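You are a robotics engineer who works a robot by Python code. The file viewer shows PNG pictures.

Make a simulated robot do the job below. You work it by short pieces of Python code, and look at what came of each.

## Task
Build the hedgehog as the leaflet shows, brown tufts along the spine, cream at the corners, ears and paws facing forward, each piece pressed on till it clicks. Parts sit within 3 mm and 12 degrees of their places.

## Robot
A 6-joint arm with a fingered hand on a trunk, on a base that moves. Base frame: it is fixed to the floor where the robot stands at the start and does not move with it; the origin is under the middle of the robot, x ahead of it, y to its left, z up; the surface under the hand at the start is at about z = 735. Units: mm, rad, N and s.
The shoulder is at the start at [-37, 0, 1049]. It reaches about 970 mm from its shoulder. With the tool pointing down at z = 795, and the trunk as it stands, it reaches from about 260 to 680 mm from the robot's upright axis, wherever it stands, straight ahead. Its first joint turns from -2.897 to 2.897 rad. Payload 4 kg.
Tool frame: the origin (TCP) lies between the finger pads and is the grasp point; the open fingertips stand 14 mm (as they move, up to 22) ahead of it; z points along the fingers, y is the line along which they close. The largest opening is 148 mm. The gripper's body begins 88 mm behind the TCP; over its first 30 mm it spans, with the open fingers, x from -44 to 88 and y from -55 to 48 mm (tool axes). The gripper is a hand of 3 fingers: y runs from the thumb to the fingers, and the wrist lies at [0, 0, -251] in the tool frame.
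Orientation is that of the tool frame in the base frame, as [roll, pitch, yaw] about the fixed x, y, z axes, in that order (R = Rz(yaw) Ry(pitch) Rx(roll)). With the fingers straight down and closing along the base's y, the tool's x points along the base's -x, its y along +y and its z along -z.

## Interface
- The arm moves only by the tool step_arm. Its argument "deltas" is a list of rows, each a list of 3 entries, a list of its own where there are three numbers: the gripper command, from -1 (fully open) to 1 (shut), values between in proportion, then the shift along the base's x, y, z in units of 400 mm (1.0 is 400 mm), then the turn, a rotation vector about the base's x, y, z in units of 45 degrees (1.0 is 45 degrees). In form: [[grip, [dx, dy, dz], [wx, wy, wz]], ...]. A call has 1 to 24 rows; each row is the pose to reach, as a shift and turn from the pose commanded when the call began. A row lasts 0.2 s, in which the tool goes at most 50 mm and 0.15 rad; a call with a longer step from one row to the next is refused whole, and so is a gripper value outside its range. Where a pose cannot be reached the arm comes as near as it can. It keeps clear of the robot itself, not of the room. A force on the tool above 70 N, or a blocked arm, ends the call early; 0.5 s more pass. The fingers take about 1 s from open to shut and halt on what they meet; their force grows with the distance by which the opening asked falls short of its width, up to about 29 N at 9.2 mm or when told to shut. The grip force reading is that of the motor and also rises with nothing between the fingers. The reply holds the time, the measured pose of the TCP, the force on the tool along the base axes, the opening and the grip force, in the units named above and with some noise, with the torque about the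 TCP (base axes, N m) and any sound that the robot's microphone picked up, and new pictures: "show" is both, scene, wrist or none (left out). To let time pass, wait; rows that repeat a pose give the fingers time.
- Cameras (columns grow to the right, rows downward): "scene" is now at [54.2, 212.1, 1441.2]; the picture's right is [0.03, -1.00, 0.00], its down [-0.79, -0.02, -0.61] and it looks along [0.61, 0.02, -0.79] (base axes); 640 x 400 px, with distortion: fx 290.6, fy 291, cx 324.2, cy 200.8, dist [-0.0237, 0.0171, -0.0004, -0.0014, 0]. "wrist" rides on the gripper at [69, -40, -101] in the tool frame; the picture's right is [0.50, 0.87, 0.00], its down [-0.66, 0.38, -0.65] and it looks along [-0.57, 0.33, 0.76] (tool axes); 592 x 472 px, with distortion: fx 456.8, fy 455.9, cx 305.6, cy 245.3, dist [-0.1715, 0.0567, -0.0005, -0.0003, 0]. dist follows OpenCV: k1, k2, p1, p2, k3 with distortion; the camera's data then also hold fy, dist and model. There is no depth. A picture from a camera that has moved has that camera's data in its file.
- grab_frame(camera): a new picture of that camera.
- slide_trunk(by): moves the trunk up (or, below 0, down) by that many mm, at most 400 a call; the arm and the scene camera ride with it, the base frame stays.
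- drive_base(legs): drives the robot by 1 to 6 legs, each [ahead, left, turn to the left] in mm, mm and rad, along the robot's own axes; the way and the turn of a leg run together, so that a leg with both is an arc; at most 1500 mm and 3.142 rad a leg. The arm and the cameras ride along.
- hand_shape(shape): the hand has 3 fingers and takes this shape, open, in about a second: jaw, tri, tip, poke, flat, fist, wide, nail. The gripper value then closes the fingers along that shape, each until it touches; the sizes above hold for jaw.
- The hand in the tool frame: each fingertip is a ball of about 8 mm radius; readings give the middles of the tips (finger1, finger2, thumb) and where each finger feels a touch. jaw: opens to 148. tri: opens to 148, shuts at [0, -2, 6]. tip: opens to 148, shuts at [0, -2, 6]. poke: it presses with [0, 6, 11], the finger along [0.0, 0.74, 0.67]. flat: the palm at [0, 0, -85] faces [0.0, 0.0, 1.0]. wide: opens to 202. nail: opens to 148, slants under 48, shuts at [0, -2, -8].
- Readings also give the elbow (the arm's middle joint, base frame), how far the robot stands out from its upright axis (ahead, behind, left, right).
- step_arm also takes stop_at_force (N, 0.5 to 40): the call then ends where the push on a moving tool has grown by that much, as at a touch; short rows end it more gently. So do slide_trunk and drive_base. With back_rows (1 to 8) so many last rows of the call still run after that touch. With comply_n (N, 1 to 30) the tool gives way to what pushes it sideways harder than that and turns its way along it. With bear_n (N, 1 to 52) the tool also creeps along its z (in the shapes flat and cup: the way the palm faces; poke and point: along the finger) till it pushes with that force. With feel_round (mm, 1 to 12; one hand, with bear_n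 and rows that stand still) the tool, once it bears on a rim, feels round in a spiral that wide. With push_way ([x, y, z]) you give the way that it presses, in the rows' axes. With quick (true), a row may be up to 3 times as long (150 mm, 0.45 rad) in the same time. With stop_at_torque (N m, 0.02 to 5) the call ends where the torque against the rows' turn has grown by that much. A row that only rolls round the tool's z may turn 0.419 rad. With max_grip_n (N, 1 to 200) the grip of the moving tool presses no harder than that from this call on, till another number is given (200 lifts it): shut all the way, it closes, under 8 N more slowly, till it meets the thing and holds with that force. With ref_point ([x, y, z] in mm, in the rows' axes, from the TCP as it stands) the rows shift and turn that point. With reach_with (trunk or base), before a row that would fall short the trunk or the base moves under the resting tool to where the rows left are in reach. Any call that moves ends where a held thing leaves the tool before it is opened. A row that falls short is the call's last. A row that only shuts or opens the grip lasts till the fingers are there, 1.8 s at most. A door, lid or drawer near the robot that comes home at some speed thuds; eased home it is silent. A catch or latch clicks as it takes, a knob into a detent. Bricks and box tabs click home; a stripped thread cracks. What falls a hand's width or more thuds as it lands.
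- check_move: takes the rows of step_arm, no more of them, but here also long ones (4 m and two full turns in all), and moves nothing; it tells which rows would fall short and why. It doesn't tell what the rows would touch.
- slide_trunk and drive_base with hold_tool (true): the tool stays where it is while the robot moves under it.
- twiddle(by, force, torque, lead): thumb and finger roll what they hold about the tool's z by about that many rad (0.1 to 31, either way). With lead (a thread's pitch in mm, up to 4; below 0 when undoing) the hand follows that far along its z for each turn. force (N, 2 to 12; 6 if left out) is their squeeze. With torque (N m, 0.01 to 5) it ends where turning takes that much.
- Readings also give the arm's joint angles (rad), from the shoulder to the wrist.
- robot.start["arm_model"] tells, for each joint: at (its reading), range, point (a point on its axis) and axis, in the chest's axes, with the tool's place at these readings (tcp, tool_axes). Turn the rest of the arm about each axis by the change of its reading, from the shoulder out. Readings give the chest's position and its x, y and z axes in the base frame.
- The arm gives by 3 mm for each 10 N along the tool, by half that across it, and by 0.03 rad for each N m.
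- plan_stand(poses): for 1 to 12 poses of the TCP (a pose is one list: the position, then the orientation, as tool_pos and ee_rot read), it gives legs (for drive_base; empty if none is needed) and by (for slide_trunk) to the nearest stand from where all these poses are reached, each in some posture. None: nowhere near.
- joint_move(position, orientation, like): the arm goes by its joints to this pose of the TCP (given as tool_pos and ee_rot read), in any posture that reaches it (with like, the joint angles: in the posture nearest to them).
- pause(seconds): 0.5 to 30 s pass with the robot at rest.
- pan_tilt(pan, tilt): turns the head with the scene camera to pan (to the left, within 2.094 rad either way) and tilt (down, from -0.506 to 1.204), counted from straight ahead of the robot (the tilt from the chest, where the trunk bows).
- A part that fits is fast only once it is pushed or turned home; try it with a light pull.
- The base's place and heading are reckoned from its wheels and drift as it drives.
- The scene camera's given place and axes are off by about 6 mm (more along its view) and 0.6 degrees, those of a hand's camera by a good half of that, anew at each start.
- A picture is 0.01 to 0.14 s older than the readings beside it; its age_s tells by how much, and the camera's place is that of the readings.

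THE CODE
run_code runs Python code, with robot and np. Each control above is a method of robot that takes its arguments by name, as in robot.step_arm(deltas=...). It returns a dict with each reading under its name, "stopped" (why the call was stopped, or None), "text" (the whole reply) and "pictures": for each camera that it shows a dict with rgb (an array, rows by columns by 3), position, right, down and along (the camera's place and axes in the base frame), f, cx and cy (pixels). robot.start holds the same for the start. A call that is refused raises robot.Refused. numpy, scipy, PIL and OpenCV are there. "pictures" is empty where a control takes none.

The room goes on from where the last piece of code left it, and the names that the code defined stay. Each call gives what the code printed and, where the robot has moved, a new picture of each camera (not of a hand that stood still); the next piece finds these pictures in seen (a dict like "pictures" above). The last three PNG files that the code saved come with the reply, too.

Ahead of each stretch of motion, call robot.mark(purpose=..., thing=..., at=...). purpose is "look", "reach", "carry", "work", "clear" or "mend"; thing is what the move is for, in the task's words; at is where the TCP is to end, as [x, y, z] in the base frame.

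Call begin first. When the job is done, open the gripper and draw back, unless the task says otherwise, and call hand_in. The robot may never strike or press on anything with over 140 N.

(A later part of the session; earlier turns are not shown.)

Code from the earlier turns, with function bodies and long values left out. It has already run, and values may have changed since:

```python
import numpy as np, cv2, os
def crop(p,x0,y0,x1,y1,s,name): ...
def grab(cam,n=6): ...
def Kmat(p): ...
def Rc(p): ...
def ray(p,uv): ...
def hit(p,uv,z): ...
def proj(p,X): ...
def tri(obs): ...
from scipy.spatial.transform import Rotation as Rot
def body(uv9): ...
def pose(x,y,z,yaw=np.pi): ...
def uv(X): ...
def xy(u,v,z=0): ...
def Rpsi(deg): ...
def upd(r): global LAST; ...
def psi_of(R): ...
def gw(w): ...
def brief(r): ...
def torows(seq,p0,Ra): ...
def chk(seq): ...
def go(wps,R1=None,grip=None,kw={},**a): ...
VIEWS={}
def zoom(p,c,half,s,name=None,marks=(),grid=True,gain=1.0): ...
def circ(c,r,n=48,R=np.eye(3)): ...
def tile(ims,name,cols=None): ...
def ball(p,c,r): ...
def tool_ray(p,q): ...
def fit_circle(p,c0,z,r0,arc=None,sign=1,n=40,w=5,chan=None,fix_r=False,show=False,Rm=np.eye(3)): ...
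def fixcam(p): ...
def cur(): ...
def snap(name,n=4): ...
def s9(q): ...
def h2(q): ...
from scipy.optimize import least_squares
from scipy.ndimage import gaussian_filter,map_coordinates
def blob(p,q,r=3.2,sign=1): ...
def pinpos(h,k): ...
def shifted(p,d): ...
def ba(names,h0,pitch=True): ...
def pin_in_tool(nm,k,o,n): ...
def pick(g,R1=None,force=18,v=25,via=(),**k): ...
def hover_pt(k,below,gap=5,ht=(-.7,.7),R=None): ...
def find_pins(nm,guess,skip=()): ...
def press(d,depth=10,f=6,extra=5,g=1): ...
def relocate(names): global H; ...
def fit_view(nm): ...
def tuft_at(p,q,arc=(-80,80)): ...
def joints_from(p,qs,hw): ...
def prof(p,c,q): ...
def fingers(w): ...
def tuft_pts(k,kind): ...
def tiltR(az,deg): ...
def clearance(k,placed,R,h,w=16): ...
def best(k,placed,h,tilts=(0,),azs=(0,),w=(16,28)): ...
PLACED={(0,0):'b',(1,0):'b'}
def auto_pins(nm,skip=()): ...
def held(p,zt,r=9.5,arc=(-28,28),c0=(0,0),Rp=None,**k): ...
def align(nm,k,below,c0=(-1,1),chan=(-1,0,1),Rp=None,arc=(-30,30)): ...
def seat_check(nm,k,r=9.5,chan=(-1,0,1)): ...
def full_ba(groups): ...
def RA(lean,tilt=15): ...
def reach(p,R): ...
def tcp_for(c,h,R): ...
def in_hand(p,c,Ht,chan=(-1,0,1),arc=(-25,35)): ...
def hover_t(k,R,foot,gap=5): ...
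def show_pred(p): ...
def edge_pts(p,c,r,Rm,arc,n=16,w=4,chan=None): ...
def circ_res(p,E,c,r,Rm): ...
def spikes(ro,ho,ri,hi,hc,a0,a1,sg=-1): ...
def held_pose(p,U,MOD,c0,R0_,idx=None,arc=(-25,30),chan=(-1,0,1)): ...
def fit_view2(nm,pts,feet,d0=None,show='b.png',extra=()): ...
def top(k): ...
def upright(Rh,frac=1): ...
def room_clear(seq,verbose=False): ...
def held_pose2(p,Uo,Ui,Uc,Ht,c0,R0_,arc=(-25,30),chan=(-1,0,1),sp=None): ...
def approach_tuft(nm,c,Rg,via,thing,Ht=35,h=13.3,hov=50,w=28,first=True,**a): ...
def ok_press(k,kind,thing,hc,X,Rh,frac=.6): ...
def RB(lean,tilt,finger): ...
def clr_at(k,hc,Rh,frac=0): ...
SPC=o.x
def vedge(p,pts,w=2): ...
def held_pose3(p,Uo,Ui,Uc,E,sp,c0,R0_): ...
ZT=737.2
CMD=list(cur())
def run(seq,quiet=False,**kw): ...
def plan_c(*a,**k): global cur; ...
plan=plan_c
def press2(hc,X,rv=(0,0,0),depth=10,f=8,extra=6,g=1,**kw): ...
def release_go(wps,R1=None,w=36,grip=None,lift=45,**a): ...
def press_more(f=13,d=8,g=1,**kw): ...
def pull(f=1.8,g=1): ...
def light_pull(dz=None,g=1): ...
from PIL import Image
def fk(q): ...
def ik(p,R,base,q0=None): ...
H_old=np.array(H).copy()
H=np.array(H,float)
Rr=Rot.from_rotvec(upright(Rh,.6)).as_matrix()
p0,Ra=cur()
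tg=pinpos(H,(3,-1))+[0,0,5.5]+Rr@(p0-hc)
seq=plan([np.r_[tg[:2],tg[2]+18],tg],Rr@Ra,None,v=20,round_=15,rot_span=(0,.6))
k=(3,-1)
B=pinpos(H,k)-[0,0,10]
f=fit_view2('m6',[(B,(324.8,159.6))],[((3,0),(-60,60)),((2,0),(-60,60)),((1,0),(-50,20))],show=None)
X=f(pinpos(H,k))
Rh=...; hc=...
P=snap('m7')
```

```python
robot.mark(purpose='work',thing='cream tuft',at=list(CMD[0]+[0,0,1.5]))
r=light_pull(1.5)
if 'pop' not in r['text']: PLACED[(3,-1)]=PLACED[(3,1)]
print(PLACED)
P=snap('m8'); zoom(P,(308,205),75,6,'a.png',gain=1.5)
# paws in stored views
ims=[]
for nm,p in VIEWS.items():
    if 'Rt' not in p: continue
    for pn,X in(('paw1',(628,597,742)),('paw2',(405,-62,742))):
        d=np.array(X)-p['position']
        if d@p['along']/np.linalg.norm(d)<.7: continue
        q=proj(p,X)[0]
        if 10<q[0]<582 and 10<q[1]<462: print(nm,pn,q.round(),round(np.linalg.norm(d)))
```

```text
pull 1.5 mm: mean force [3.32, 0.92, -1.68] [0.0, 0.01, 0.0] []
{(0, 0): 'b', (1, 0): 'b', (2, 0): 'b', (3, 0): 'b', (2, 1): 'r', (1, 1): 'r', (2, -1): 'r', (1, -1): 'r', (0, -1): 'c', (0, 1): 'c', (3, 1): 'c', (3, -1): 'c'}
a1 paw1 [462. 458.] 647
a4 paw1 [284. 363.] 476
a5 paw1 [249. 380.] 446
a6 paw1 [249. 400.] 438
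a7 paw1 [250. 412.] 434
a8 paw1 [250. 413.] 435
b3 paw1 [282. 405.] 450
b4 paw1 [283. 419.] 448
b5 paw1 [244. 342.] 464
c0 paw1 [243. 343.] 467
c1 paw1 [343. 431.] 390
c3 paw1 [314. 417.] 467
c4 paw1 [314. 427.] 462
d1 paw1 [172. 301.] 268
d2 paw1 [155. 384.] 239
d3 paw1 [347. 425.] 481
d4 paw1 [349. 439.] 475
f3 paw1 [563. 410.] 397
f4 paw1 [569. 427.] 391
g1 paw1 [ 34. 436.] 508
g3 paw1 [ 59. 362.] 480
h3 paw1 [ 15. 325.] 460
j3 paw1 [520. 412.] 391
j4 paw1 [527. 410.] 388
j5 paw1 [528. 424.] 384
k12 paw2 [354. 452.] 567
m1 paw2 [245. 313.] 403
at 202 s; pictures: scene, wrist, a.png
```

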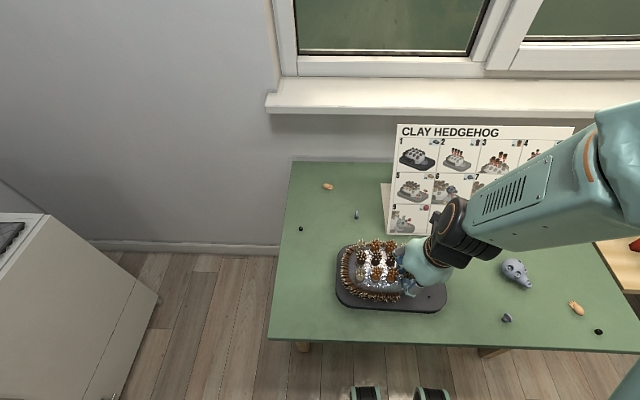

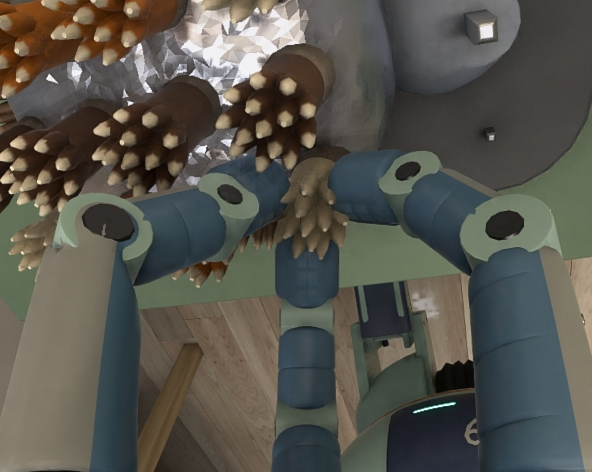

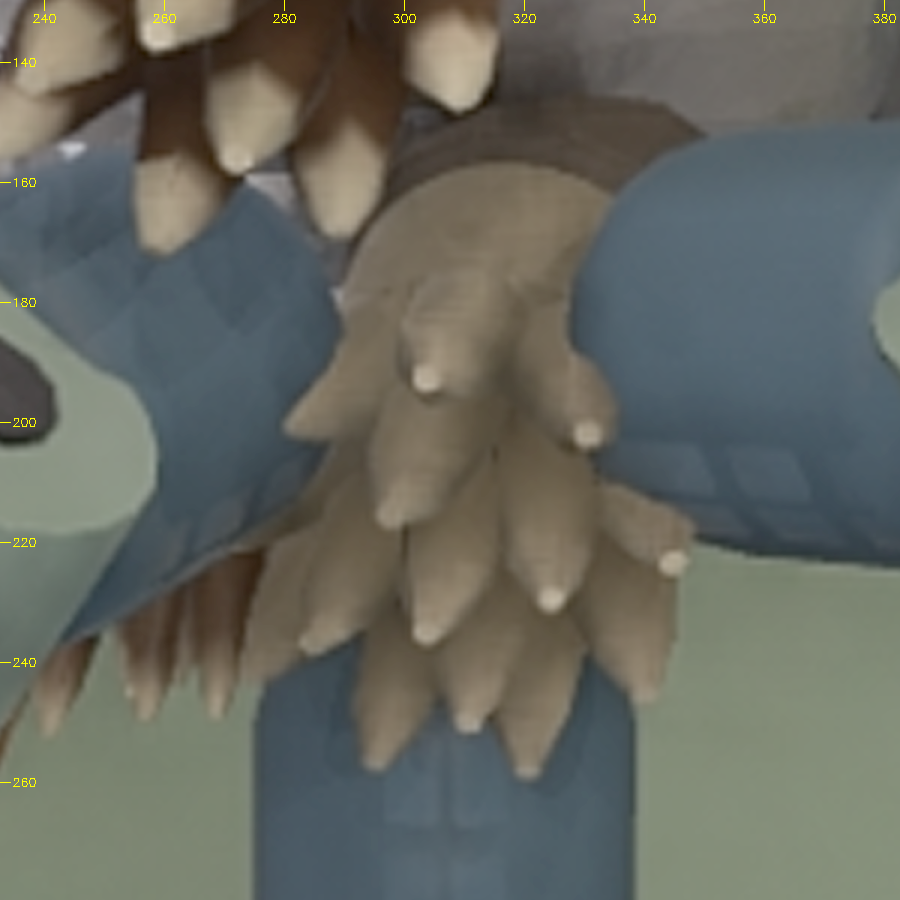

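```python
ims=[]
for nm,X in(('d1',(626,595,742)),('d2',(626,595,742)),('c1',(626,595,742)),('j3',(626,595,742)),('m1',(405,-62,742)),('f3',(626,595,742))):
    p=VIEWS[nm]; q=proj(p,X)[0]; ims.append(zoom(p,q,40,6,gain=1.3))
tile(ims,'a.png',3)
ims=[zoom(VIEWS[n],proj(VIEWS[n],(342,281,760))[0],20,10,gain=1.5) for n in('m5','m6','m7')]+[zoom(VIEWS[n],proj(VIEWS[n],(389,293,792))[0],20,10,gain=1.2) for n in('m5','m6','m7')]
tile(ims,'b.png',3)
import glob; print(sorted(glob.glob('*.png')))
```

```text
['a.png', 'b.png', 'c.png', 'm1.png', 's_m1.png', 'v_a1.png', 'v_a2.png']
at 202 s; pictures: a.png, b.png
```

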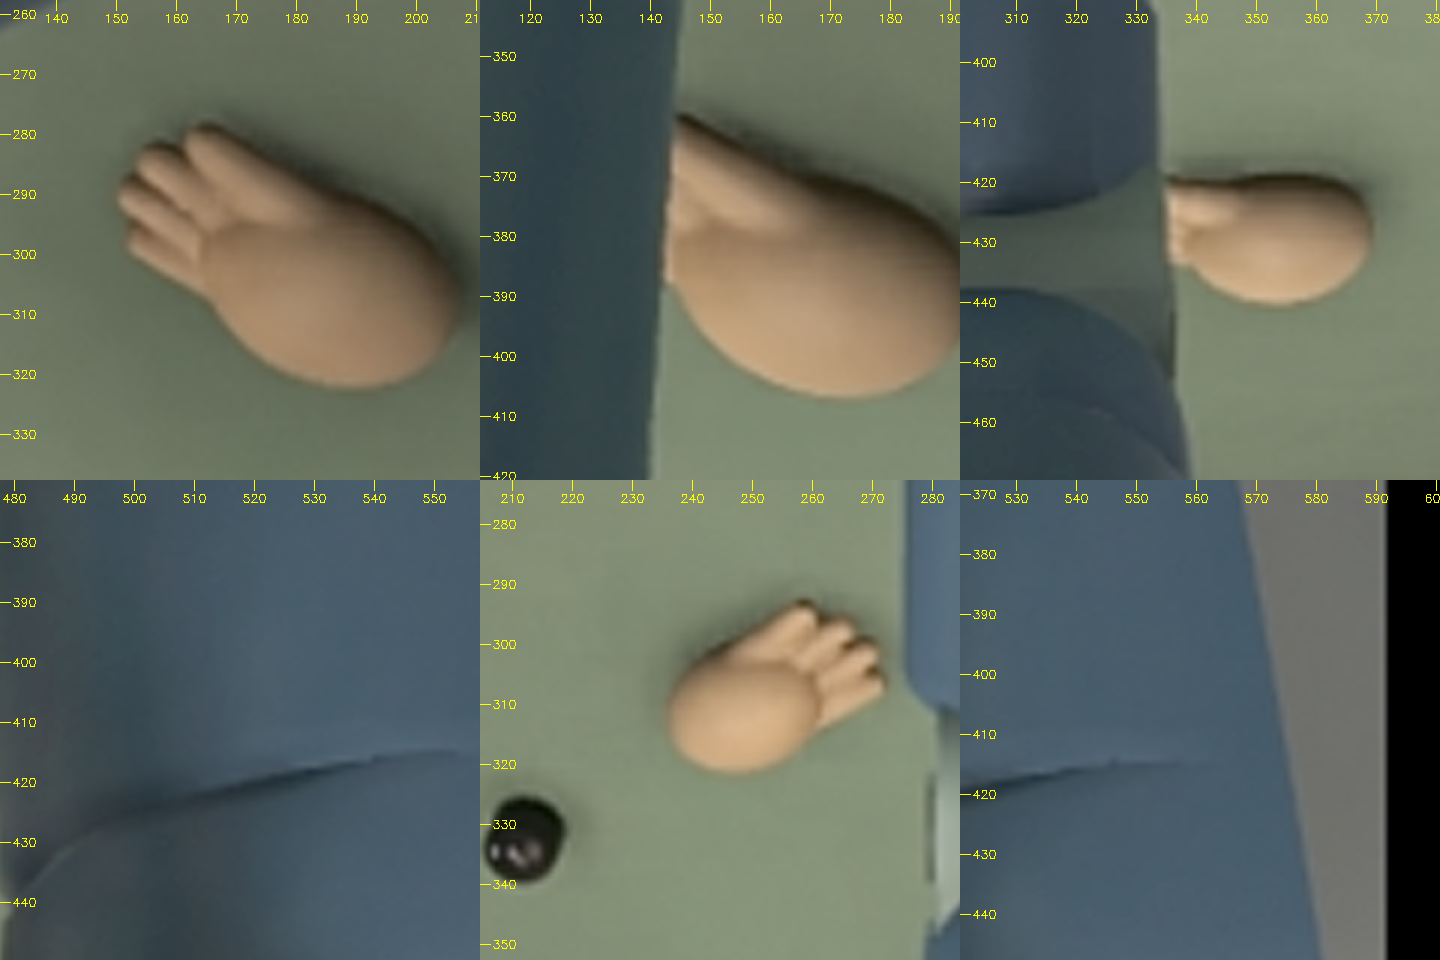

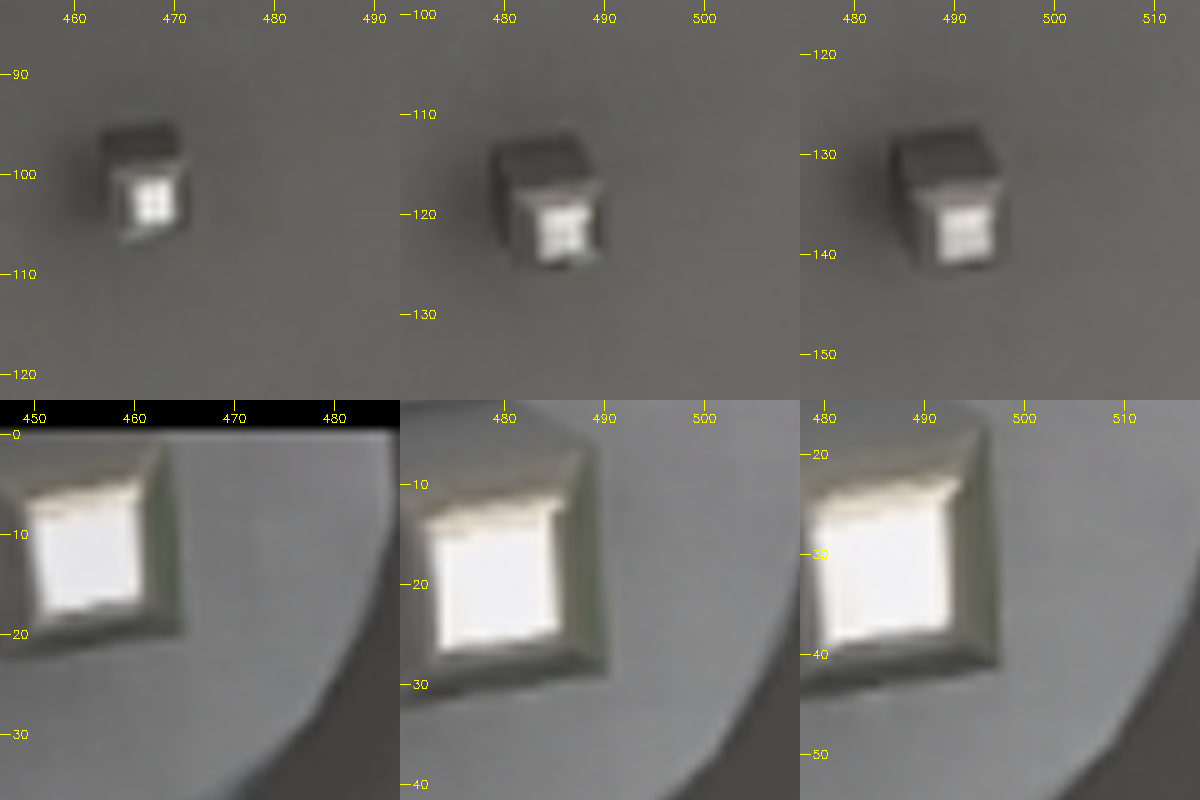

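```python
def leafpt(v,s): return np.array(xy(280+145*s,v,737+268*s))
for nm,p in VIEWS.items():
    out=[]
    for lab,(v,s) in dict(p5=(100,.45),p6=(-5,.45),p7=(-110,.45),p8=(-215,.45),p9=(100,.15),done=(-30,.15),above=(-190,.15)).items():
        X=leafpt(v,s); d=X-p['position']; L=np.linalg.norm(d)
        if d@p['along']/L<.7: continue
        q=proj(p,X)[0]
        if 20<q[0]<572 and 20<q[1]<452 and 'Rt' in p: out.append((lab,int(L),q.astype(int).tolist()))
    if out: print(nm,out)
```

```text
a1 [('p9', 408, [384, 396]), ('done', 359, [240, 359]), ('above', 358, [28, 295])]
a2 [('done', 320, [191, 446])]
a4 [('p9', 330, [69, 211])]
b3 [('p9', 296, [39, 261])]
b4 [('p9', 290, [36, 282])]
c3 [('p5', 291, [45, 438]), ('p9', 294, [100, 285])]
c4 [('p9', 287, [92, 298])]
d3 [('p9', 292, [154, 306])]
d4 [('p9', 283, [150, 325])]
e3 [('p9', 278, [270, 338]), ('done', 348, [100, 334])]
e4 [('p9', 269, [259, 349]), ('done', 337, [78, 353])]
f3 [('p9', 291, [224, 336]), ('done', 369, [68, 344])]
f4 [('p9', 282, [220, 355]), ('done', 361, [60, 360])]
i1 [('done', 246, [103, 311])]
i2 [('done', 218, [36, 391])]
j1 [('above', 260, [406, 443])]
j3 [('p9', 307, [176, 347]), ('done', 394, [35, 355])]
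j4 [('p9', 300, [179, 349]), ('done', 386, [34, 358])]
j5 [('p9', 296, [174, 361]), ('done', 384, [27, 368])]
k12 [('above', 463, [567, 412])]
m1 [('above', 288, [515, 190])]
m2 [('above', 269, [53, 312])]
m3 [('above', 249, [42, 397])]
at 202 s; pictures: none, as the robot has not moved
```

```python
def rect(p,v0,v1,s0,s1,sc=6,gain=1.2):
    vs=np.arange(v0,v1,-1/sc); ss=np.arange(s1,s0,-1/sc/305)
    V,S_=np.meshgrid(vs,ss); o=np.array(xy(0,0,0)); eu=np.array(xy(1,0,0))-o; ev=np.array(xy(0,1,0))-o
    X=o+(280+145*S_)[...,None]*eu+V[...,None]*ev+(737+268*S_)[...,None]*np.array([0,0,1.])
    q=proj(p,X.reshape(-1,3)).reshape(V.shape+(2,)).astype(np.float32)
    out=cv2.remap(p['rgb'],q[...,0],q[...,1],cv2.INTER_CUBIC); return (255*(out/255.)**(1/gain)).astype(np.uint8)
tile([rect(VIEWS['i1'],40,-120,0,.33,5),rect(VIEWS['m1'],-110,-270,0,.33,5),rect(VIEWS['a1'],40,-120,0,.33,5),rect(VIEWS['c3'],155,-5,.25,.58,5)],'a.png',2)
S=grab('scene',10); VIEWS['S5']=S
tile([rect(VIEWS['S4'],160,-200,.0,.62,4,1),],'b.png',1)
print([k for k in VIEWS])
```

```text
['a1', 'a2', 'a3', 'a4', 'a5', 'a6', 'a7', 'a8', 'b1', 'b2', 'b3', 'b4', 'b5', 'c0', 'c1', 'c2', 'c3', 'c4', 'd1', 'd2', 'd3', 'd4', 'e1', 'e2', 'e3', 'e4', 'f1', 'f2', 'f3', 'f4', 'g1', 'g2', 'g3', 'h1', 'h2', 'h3', 'i1', 'i2', 'i3', 'i4', 'j1', 'j2', 'j3', 'j4', 'j5', 'k1', 'k2', 'k3', 'k4', 'k5', 'k6', 'k7', 'k8', 'k9', 'k10', 'k11', 'k12', 'm1', 'S4', 'm2', 'm3', 'm4', 'm5', 'm6', 'm7', 'm8', 'S5']
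at 202 s; pictures: a.png, b.png
```

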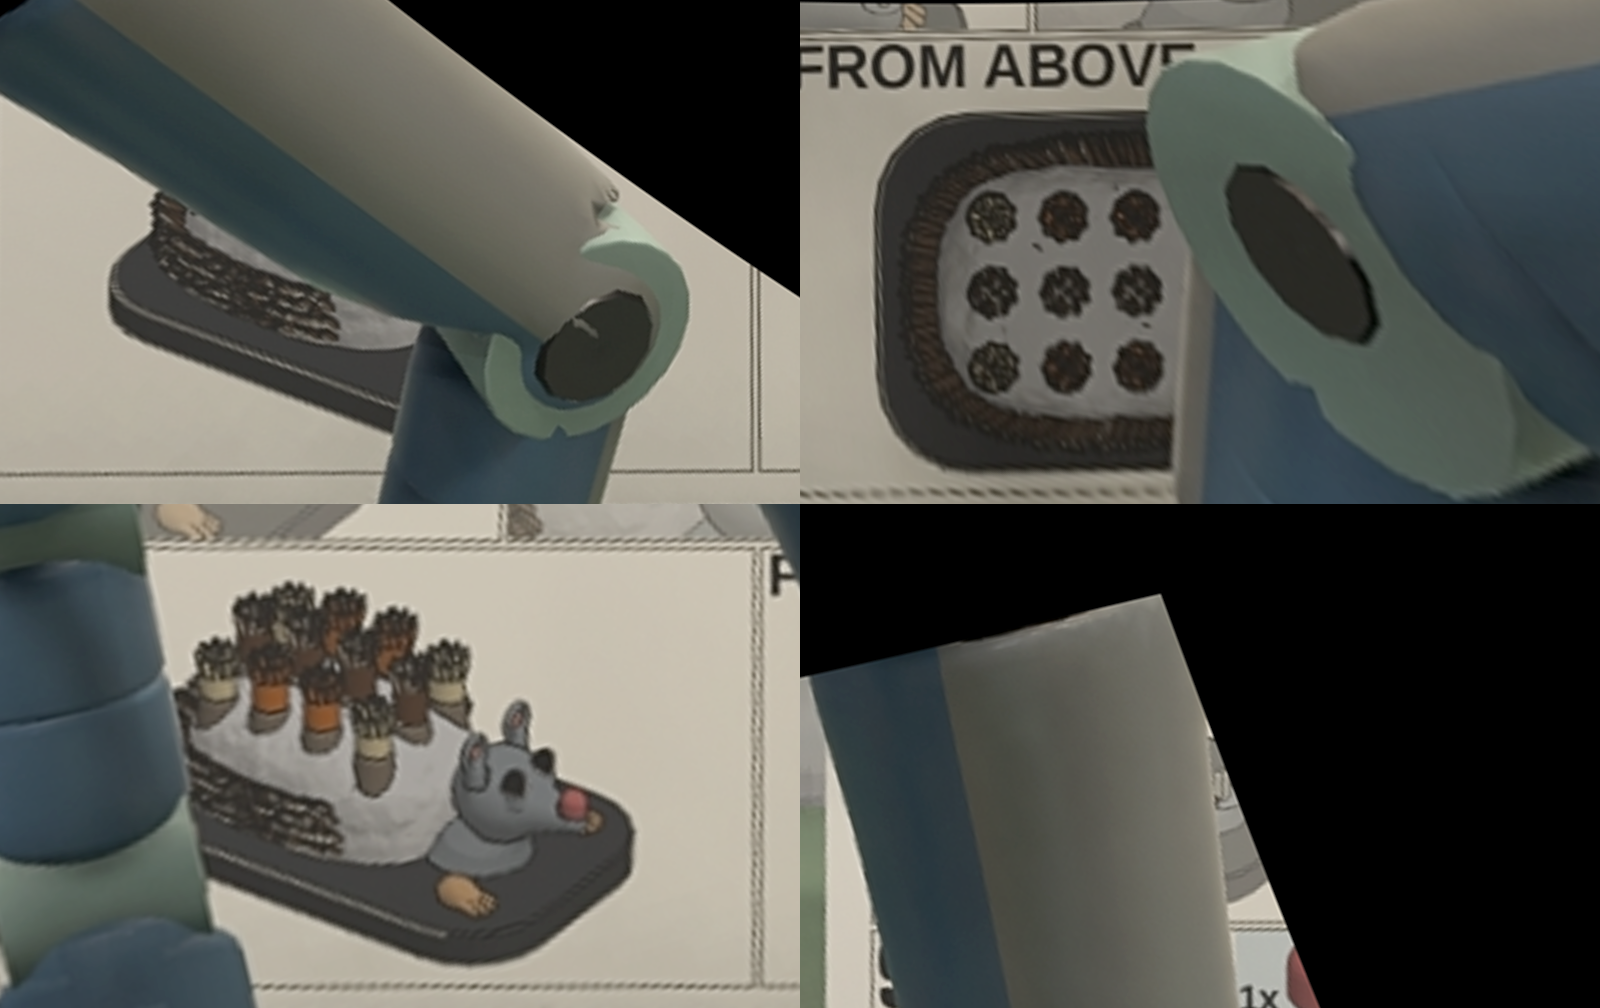

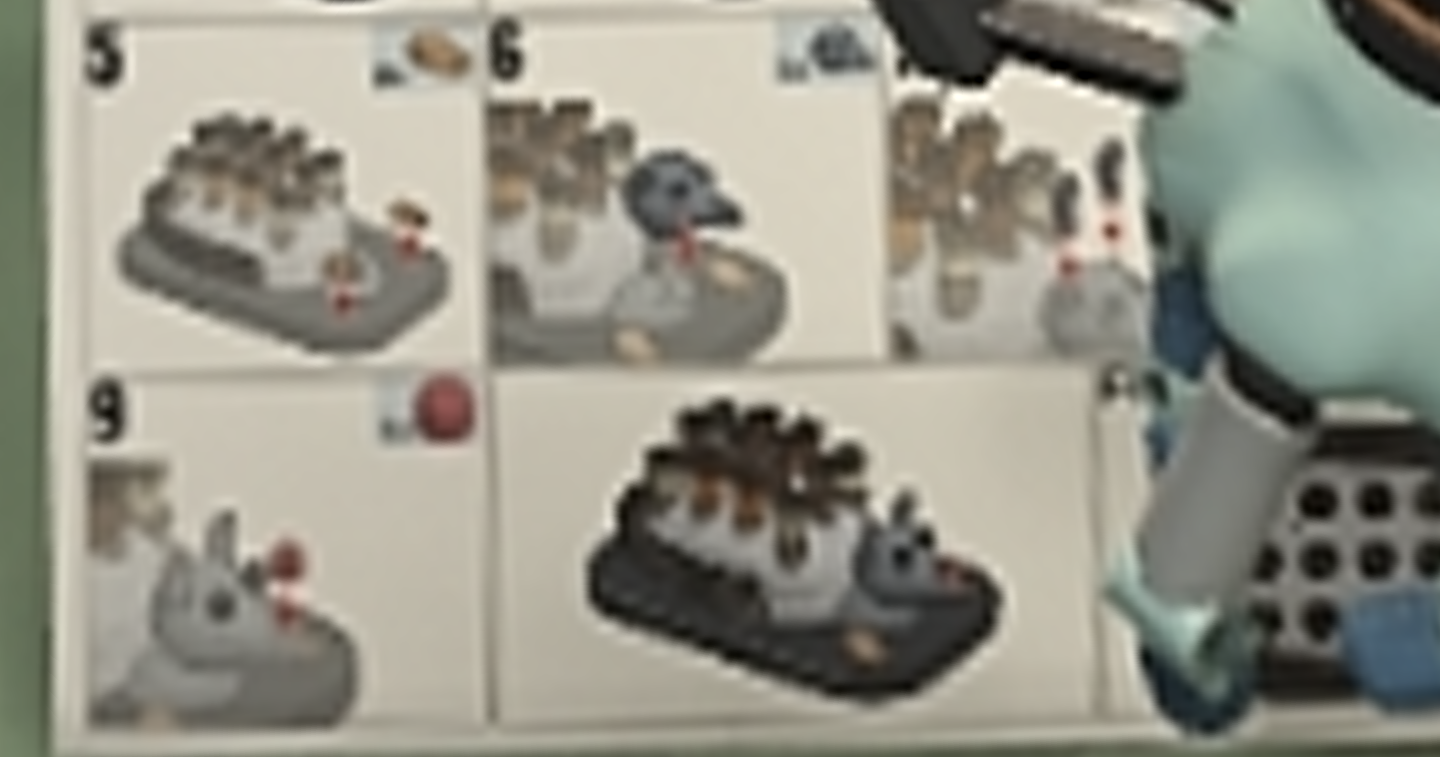

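```python
def hf(X,Hh=None):
    Hh=H if Hh is None else Hh; a=np.array([np.cos(Hh[2]),np.sin(Hh[2])]); d=np.array(X)[:2]-Hh[:2]
    return np.array([d@a,d@[-a[1],a[0]],X[2]])
def fh(L,Hh=None):
    Hh=H if Hh is None else Hh; a=np.array([np.cos(Hh[2]),np.sin(Hh[2])]); b_=np.array([-a[1],a[0]])
    return np.r_[Hh[:2]+a*L[0]+b_*L[1],L[2]]
X,e=tri([(VIEWS['m5'],(467.9,102.7)),(VIEWS['m6'],(485.8,121.7)),(VIEWS['m7'],(491.1,137.8))]); print('near paw pin',X,e,hf(X))
X,e=tri([(VIEWS['m5'],(455.3,12.7)),(VIEWS['m6'],(479,19.8)),(VIEWS['m7'],(485.8,31.8))]); print('neck pin',X,e,hf(X))
tile([rect(VIEWS[n],-110,-280,0,.33,4) for n in('j1','k12','a1','S5')],'a.png',2)
for nm,p in VIEWS.items():
    if 'Rt' not in p: continue
    out=[]
    for lab,X in dict(pn=(342,278,765),pf=(439,297,765),neck=(390,291,796)).items():
        d=np.array(X)-p['position']; L=np.linalg.norm(d)
        if d@p['along']/L<.7: continue
        q=proj(p,X)[0]
        if 8<q[0]<584 and 8<q[1]<464: out.append((lab,int(L),q.astype(int).tolist()))
    if out: print(nm,p['position'].round(),out)
```

```text
near paw pin [345.41 285.59 772.32] [array([-0.1,  0.3]), array([ 0. , -0.7]), array([0.1, 0.4])] [115.11 -46.71 772.32]
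neck pin [391.59 299.33 803.86] [array([-0.1,  0.5]), array([ 0. , -0.7]), array([0.1, 0.1])] [109.97   1.19 803.86]
a1 [307.  89. 982.] [('pn', 290, [519, 191]), ('pf', 328, [421, 294]), ('neck', 287, [484, 283])]
a2 [297. 112. 904.] [('pn', 221, [534, 273]), ('pf', 271, [406, 383]), ('neck', 229, [484, 390])]
a3 [297. 112. 861.] [('pn', 196, [577, 351]), ('pf', 252, [422, 456])]
a4 [ 306.  376. 1013.] [('pf', 292, [39, 28])]
c3 [310. 336. 963.] [('pf', 239, [70, 95]), ('neck', 190, [69, 16])]
c4 [310. 337. 952.] [('pf', 230, [58, 104]), ('neck', 181, [53, 23])]
d3 [316. 303. 961.] [('pf', 231, [137, 125]), ('neck', 181, [155, 55])]
d4 [316. 302. 946.] [('pf', 218, [130, 140]), ('neck', 167, [146, 70])]
e3 [339. 418. 963.] [('pf', 252, [162, 170]), ('neck', 215, [99, 95])]
e4 [337. 407. 951.] [('pf', 238, [137, 180]), ('neck', 200, [66, 105])]
f3 [334. 449. 964.] [('pf', 271, [104, 183]), ('neck', 236, [30, 118])]
f4 [332. 446. 949.] [('pf', 259, [94, 198]), ('neck', 225, [14, 133])]
i1 [405. 109. 919.] [('pn', 237, [578, 367]), ('pf', 245, [373, 394]), ('neck', 220, [476, 442])]
j3 [323. 483. 959.] [('pf', 292, [53, 204])]
j4 [326. 476. 954.] [('pf', 283, [52, 204])]
j5 [325. 478. 945.] [('pf', 279, [43, 214])]
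k3 [433. 433. 962.] [('pn', 266, [222, 261]), ('pf', 239, [393, 234]), ('neck', 222, [292, 280])]
k4 [430. 438. 949.] [('pn', 259, [207, 275]), ('pf', 231, [383, 243]), ('neck', 215, [281, 296])]
k5 [430. 438. 949.] [('pn', 259, [209, 274]), ('pf', 232, [385, 242]), ('neck', 216, [283, 295])]
k6 [442. 426. 955.] [('pn', 260, [223, 272]), ('pf', 229, [399, 249]), ('neck', 214, [291, 293])]
k7 [442. 428. 956.] [('pn', 262, [223, 274]), ('pf', 231, [398, 252]), ('neck', 216, [291, 296])]
k8 [441. 427. 966.] [('pn', 269, [231, 263]), ('pf', 239, [400, 240]), ('neck', 224, [297, 282])]
k9 [431. 432. 950.] [('pn', 257, [214, 277]), ('pf', 229, [392, 247]), ('neck', 213, [287, 298])]
k10 [432. 431. 951.] [('pn', 257, [212, 275]), ('pf', 229, [391, 245]), ('neck', 213, [286, 296])]
k11 [432. 432. 950.] [('pn', 256, [213, 278]), ('pf', 229, [392, 249]), ('neck', 212, [287, 299])]
k12 [ 432.  432. 1018.] [('pn', 309, [241, 212]), ('pf', 287, [388, 183]), ('neck', 266, [304, 219])]
m4 [ 510.   99. 1006.] [('pn', 344, [134, 235]), ('pf', 320, [71, 104]), ('neck', 308, [74, 196])]
m5 [ 414.  322. 1004.] [('pn', 253, [480, 105]), ('neck', 211, [473, 15])]
m6 [413. 330. 968.] [('pn', 221, [498, 123]), ('neck', 178, [498, 21])]
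m7 [415. 329. 952.] [('pn', 207, [504, 140]), ('neck', 162, [507, 33])]
m8 [415. 329. 953.] [('pn', 207, [504, 139]), ('neck', 163, [507, 33])]
at 202 s; pictures: a.png
```

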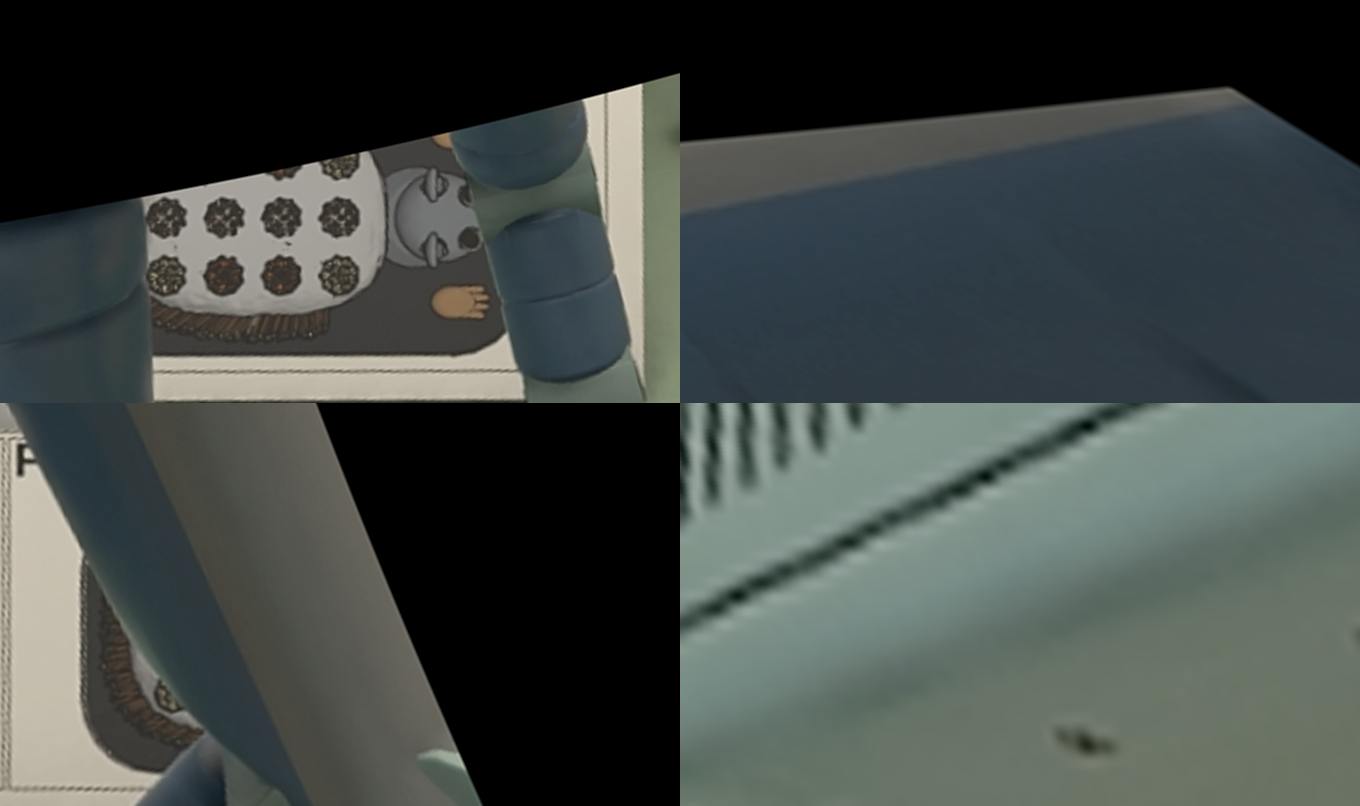

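```python
im=rect(VIEWS['j1'],-140,-245,0.02,.23,14,1.4); Image.fromarray(im).save('a.png'); print(im.shape)
ims=[]
for nm in('k3','k8','k12','d3','e3','a1','a2','i1'):
    p=VIEWS[nm]
    for X in((342,278,765),(439,297,765),(390,291,796)):
        q=proj(p,X)[0]; ims.append(zoom(p,np.clip(q,-100,700),20,6,gain=1.4))
tile(ims,'b.png',6)
```

```text
(897, 1470, 3)
at 202 s; pictures: a.png, b.png
```

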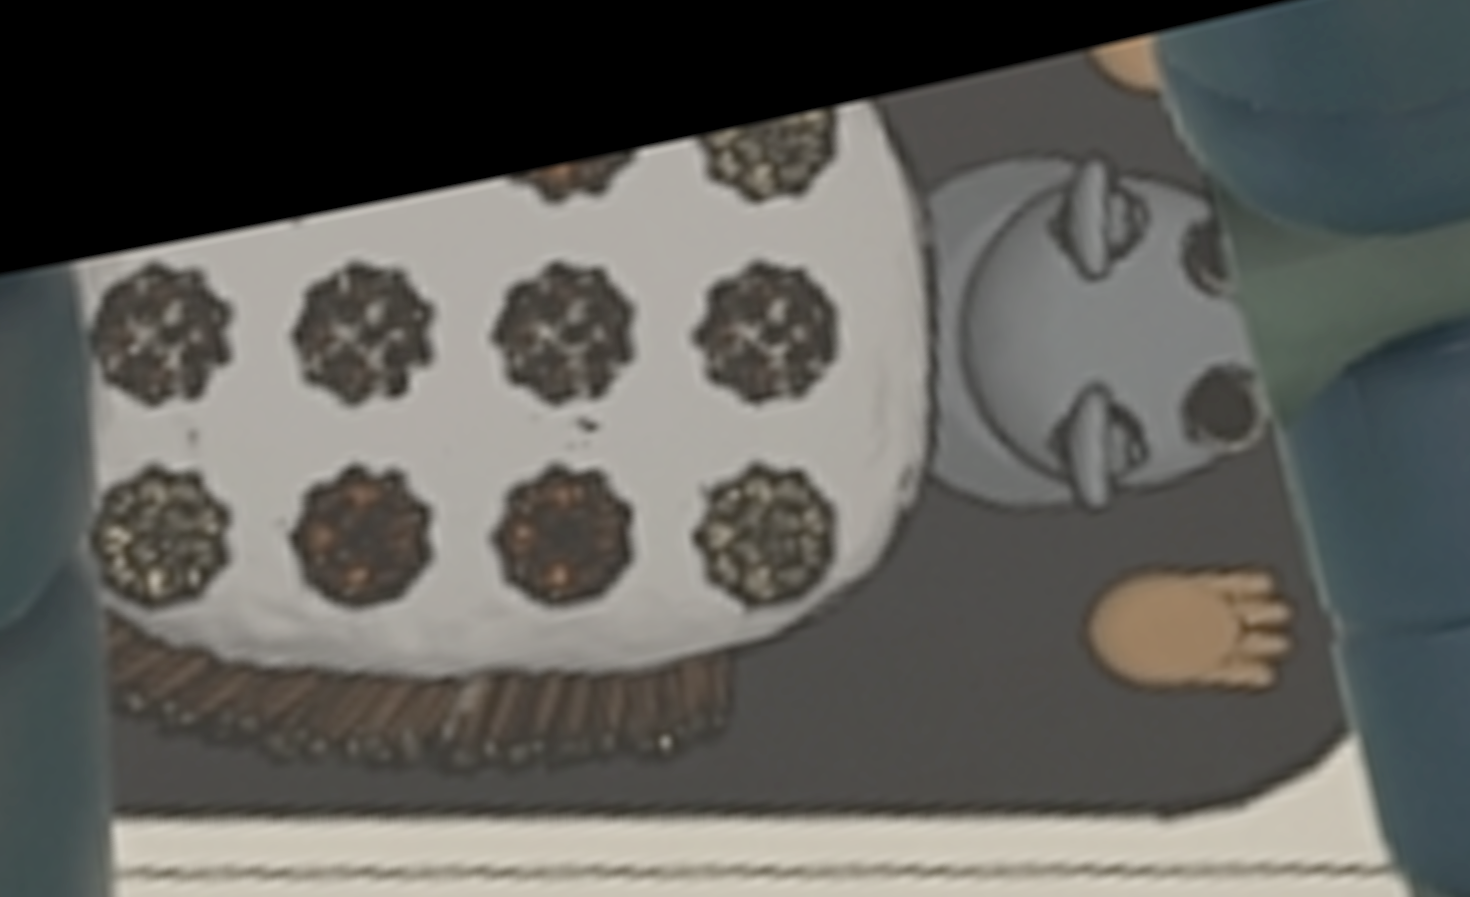

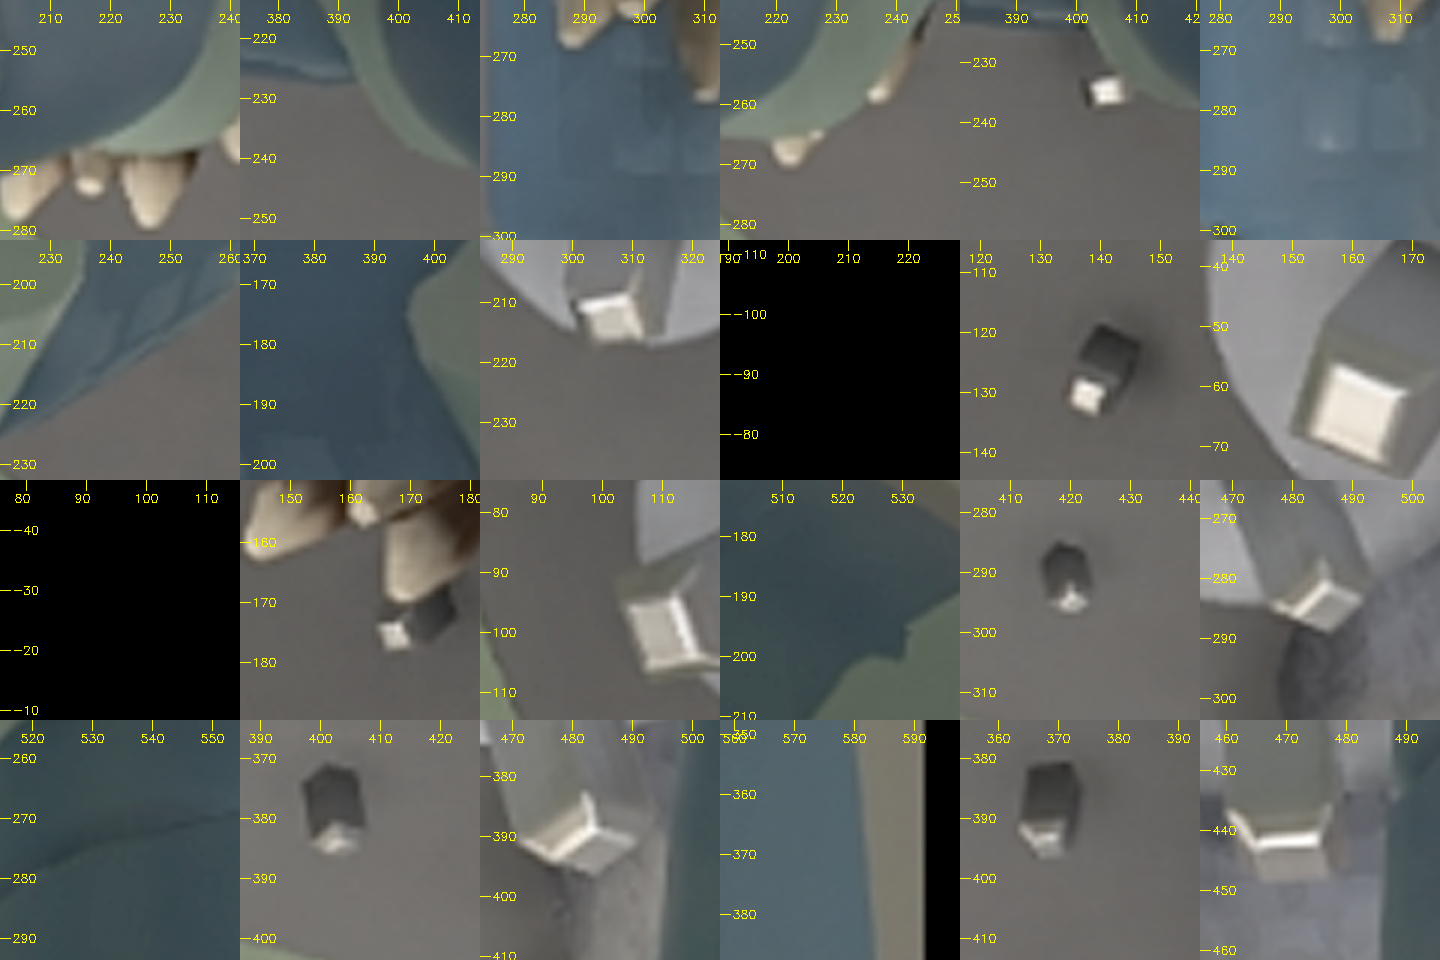

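```python
V=VIEWS
pf={'k8':(404.9,234.7),'d3':(137.7,130.7),'e3':(167.5,175.3),'a1':(420,295),'a2':(402.6,384),'i1':(367.8,394.5)}
nk={'k12':(306.3,213.7),'d3':(160.5,64.5),'e3':(109.8,100.3),'a1':(486.3,285.7),'a2':(484.7,393),'i1':(471,445.7)}
for nm,o in(('pf',pf),('neck',nk)):
    X,e=tri([(V[k],u) for k,u in o.items()]); print(nm,X,hf(X,H_old),np.round(e,1).tolist())
    X,e=tri([(V[k],u) for k,u in o.items() if k[0] in 'kde']); print(nm,X,hf(X,H_old),np.round(e,1).tolist())
for z in(763,765,767,769):
    print(z,[hf(hit(V[n],u,z))[:2].round(1).tolist() for n,u in(('m5',(467.9,102.7)),('m6',(485.8,121.7)),('m7',(491.1,137.8)))],hf(hit(V['k8'],pf['k8'],z),H_old)[:2])
for z in(794,796,798,800):
    print(z,[hf(hit(V[n],u,z))[:2].round(1).tolist() for n,u in(('m5',(455.3,12.7)),('m6',(479,19.8)),('m7',(485.8,31.8)))],hf(hit(V['k12'],nk['k12'],z),H_old)[:2])
```

```text
pf [442.17 298.62 763.07] [116.34  50.59 763.07] [[2.2, 1.2], [1.1, -0.6], [-0.2, -1.0], [-0.6, 1.3], [1.6, 0.1], [0.6, -1.4]]
pf [441.81 299.06 763.9 ] [115.84  50.31 763.9 ] [[1.5, 1.3], [1.8, 0.1], [-0.3, -0.9]]
neck [391.85 294.51 795.12] [111.26   0.36 795.12] [[1.2, -0.1], [1.5, -0.1], [-1.2, -1.1], [-0.8, 1.1], [0.9, -0.1], [0.7, -0.8]]
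neck [391.85 294.61 795.36] [111.17   0.38 795.36] [[1.1, 0.0], [1.6, 0.3], [-1.4, -0.9]]
763 [[116.1, -49.5], [116.6, -50.6], [116.7, -50.5]] [115.5  49.6]
765 [[115.9, -48.9], [116.2, -49.8], [116.3, -49.6]] [114.26  49.83]
767 [[115.7, -48.3], [115.9, -49.1], [116.0, -48.8]] [113.02  50.06]
769 [[115.5, -47.6], [115.6, -48.3], [115.6, -47.9]] [111.78  50.29]
794 [[110.9, 0.1], [111.5, -0.7], [111.6, -0.6]] [111.8   -0.67]
796 [[110.7, 0.3], [111.2, -0.3], [111.3, -0.2]] [110.65  -0.09]
798 [[110.5, 0.6], [110.9, -0.0], [110.9, 0.1]] [109.51   0.5 ]
800 [[110.4, 0.9], [110.6, 0.3], [110.6, 0.5]] [108.37   1.08]
at 202 s; pictures: none, as the robot has not moved
```

```python
def ell_sil(p,C,R,ax,t):
    """silhouette points of an ellipsoid; t=0 is toward its +x"""
    ax=np.array(ax,float); o=R.T@(p['position']-C)/ax; D=np.linalg.norm(o); n=o/D
    e1=np.array([1.,0,0])-n*n[0]; e1/=np.linalg.norm(e1); e2=np.cross(n,e1); rr=np.sqrt(1-1/D**2)
    L=n/D+rr*(np.outer(np.cos(t),e1)+np.outer(np.sin(t),e2)); return C+(L*ax)@R.T
def edges_along(p,Q,N,w,chan):
    im=gaussian_filter(p['rgb'].astype(float),(.6,.6,0)); s=np.arange(-w,w+.01,.1); G=Q[:,None]+s[None,:,None]*N[:,None]
    Vv=np.stack([map_coordinates(im[...,k],[G[...,1],G[...,0]],order=3,mode='nearest') for k in range(3)],-1)
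    D=np.gradient(Vv,axis=1); g=np.linalg.norm(D,axis=2) if chan is None else D@np.array(chan,float)
    return Q+s[g.argmax(1)][:,None]*N, g.max(1)
def sil_edges(p,C,R,ax,t,w,chan):
    Q=proj(p,ell_sil(p,C,R,ax,t)); Tq=proj(p,ell_sil(p,C,R,ax,t+.02))-Q; N=np.c_[Tq[:,1],-Tq[:,0]]; N/=np.linalg.norm(N,axis=1)[:,None]
    N*=np.sign(((Q-proj(p,C))*N).sum(1))[:,None]; E,g=edges_along(p,Q,N,w,chan); return E,N
Rz=lambda d:Rot.from_euler('z',d,degrees=True).as_matrix()
# toe tips for yaw
for nm,U,cpx in(('d1',[(164,279.5),(156,283),(151.7,290),(153,298)],(186,306)),('m1',[(259,294),(266,297),(270,301),(271.3,307)],(248.5,312))):
    Tt=np.array([hit(V[nm],u,ZT+2.7) for u in U]); C=hit(V[nm],cpx,ZT+6); d=Tt.mean(0)-C; print(nm,Tt.round(1).tolist(),C,np.degrees(np.arctan2(d[1],d[0])),np.linalg.norm(d[:2]), np.degrees(np.arctan2(*(Tt[0]-Tt[3])[[1,0]])))
```

```text
d1 [[617.3, 585.9, 739.9], [622.7, 583.6, 739.9], [629.6, 584.1, 739.9], [635.3, 587.6, 739.9]] [625.37 604.76 743.2 ] -87.533393635748 19.478789434531418 -174.49695662114746
m1 [[420.5, -40.9, 739.9], [426.1, -44.3, 739.9], [428.9, -48.8, 739.9], [429.0, -55.8, 739.9]] [408.86 -59.02 743.2 ] 33.860594526543224 20.77377142041774 119.60324400188746
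at 202 s; pictures: none, as the robot has not moved
```

```python
views=[('d1',(625.4,604.8),-86.5,(70,290)),('d2',(625.4,604.8),-86.5,(70,290)),('c1',(625.4,604.8),-86.5,(70,290)),('m1',(408.9,-59),32,(70,290))]
x=np.r_[12.5,9.3,7,6,np.array([v[1] for v in views]).ravel()]
for it in range(5):
    Es=[]
    for i,(nm,_,yw,arc) in enumerate(views):
        t=np.radians(np.linspace(*arc,30)); E,N=sil_edges(V[nm],np.r_[x[4+2*i:6+2*i],ZT+x[3]],Rz(yw),x[:3],t,[7,4,3,2,2][it],(-1,.6,0)); Es.append((t,E,N))
    def res(y):
        o=[]
        for i,(nm,_,yw,arc) in enumerate(views):
            t,E,N=Es[i]; o.append(((proj(V[nm],ell_sil(V[nm],np.r_[y[4+2*i:6+2*i],ZT+y[3]],Rz(yw),y[:3],t))-E)*N).sum(1)/.3)
        o.append([(y[3]-6)/1]); return np.concatenate(o)
    o=least_squares(res,x,loss='soft_l1'); x=o.x
print(x,np.std(o.fun))
ims=[]
for i,(nm,_,yw,arc) in enumerate(views):
    C=np.r_[x[4+2*i:6+2*i],ZT+x[3]]; ims.append(zoom(V[nm],proj(V[nm],C)[0],40,7,gain=1.5,marks=[proj(V[nm],ell_sil(V[nm],C,Rz(yw),x[:3],np.linspace(0,6.28,60)))]))
tile(ims,'a.png',2)
```

```text
[ 11.56   9.15   7.18   6.83 625.2  604.83 624.71 603.7  622.43 605.04 409.28 -57.18] 2.0634035613669868
at 202 s; pictures: a.png
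```

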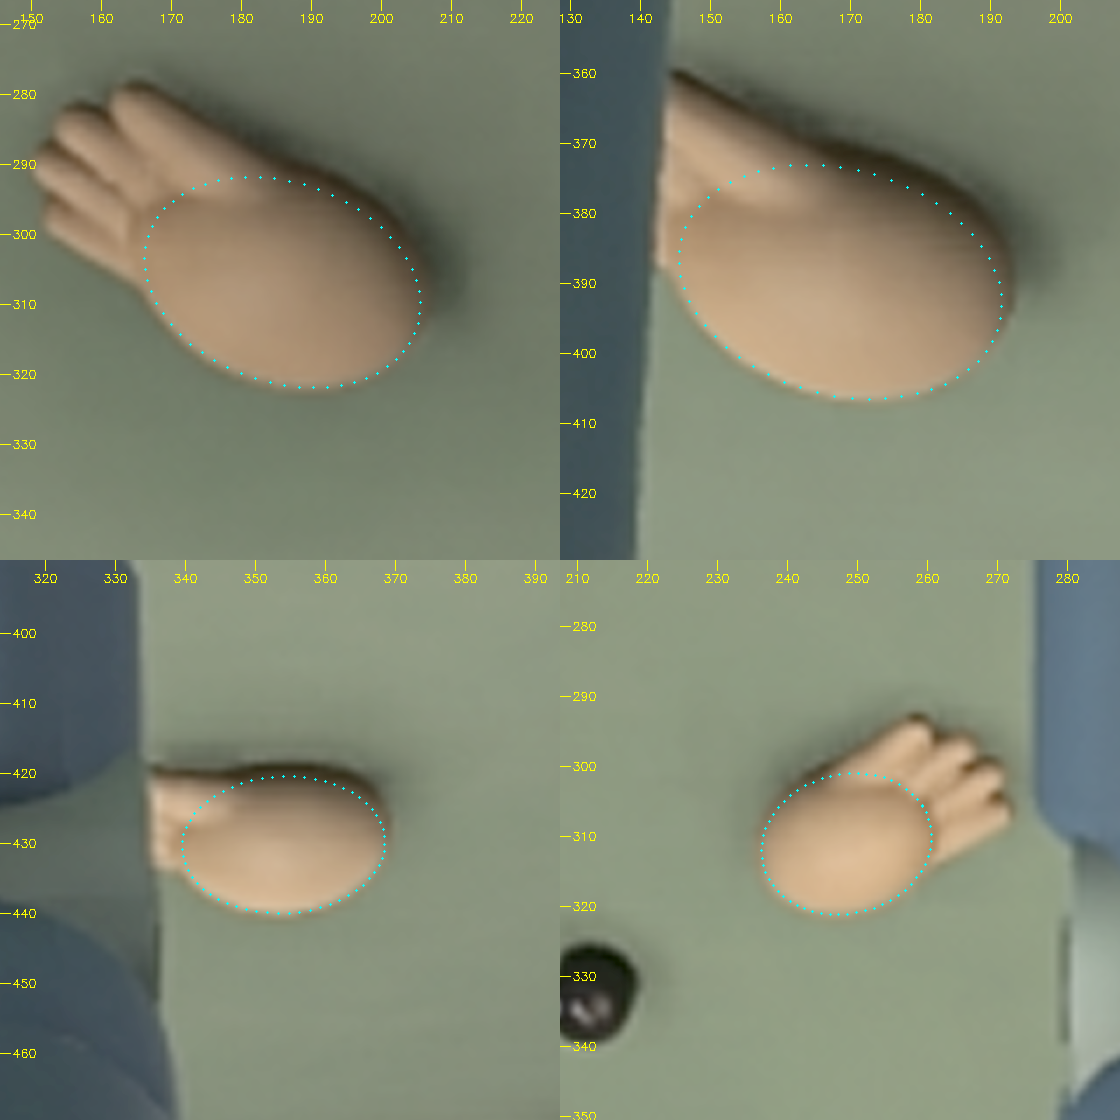

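```python
FW=np.degrees(H[2])
# plate height from the pin's foot corners in m7
for z in(755,756,757,758):
    print(z,[hf(hit(V['m7'],u,z))[:2].round(1).tolist() for u in((483.7,127.8),(492.3,127))],[hf(hit(V['d3'],u,z),H_old)[:2].round(1).tolist() for u in((139.5,118.7),(146.7,121.8))])
print([hf(hit(V['m7'],u,764))[:2].round(1).tolist() for u in((488.4,135.5),(493.6,135),(493.8,140.3),(488.7,141))])
ob=np.vstack([tuft_pts(q,t) for q,t in PLACED.items()]+[circ(pinpos(H,(3,j))-[0,0,z],11,24) for j in(-1,0,1) for z in(10,15,20,25,30)])
for side in(-1,1):
  for rot in(0,6,10,14):
    row=[]
    for tl in(0,3,5):
        heel=FW+180-side*rot; psi=heel-(150 if side<0 else 270)
        R=tiltR(FW,tl)@Rpsi(psi); tcp=tcp_for(fh((116.2,50*side,757)),10.3,R)
        for w in(21,29):
            Pf,Rad=fingers(w); Pw=tcp+Pf@R.T; row.append(round(float((np.linalg.norm(Pw[:,None]-ob[None],axis=2)-Rad[:,None]).min()),1))
    print(side,rot,row)
```

```text
755 [[115.0, -48.7], [118.7, -48.8]] [[118.8, 49.3], [115.0, 49.4]]
756 [[114.8, -48.3], [118.6, -48.4]] [[118.7, 48.7], [114.9, 48.8]]
757 [[114.7, -47.9], [118.4, -48.1]] [[118.5, 48.1], [114.8, 48.2]]
758 [[114.5, -47.5], [118.2, -47.7]] [[118.4, 47.5], [114.6, 47.6]]
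[[115.4, -48.9], [117.6, -48.9], [117.6, -51.4], [115.4, -51.4]]
-1 0 [2.4, 0.8, 4.4, 2.5, 5.8, 3.8]
-1 6 [6.2, 4.7, 7.9, 6.4, 9.0, 7.6]
-1 10 [8.8, 7.8, 10.6, 9.3, 11.6, 10.4]
-1 14 [11.7, 11.0, 13.4, 12.3, 14.5, 13.4]
1 0 [1.4, -0.4, 3.4, 1.5, 4.6, 2.7]
1 6 [5.2, 4.0, 7.0, 5.5, 8.1, 6.5]
1 10 [8.2, 7.2, 9.8, 8.6, 10.8, 9.5]
1 14 [11.3, 10.5, 12.8, 11.9, 13.7, 12.8]
at 202 s; pictures: none, as the robot has not moved
```

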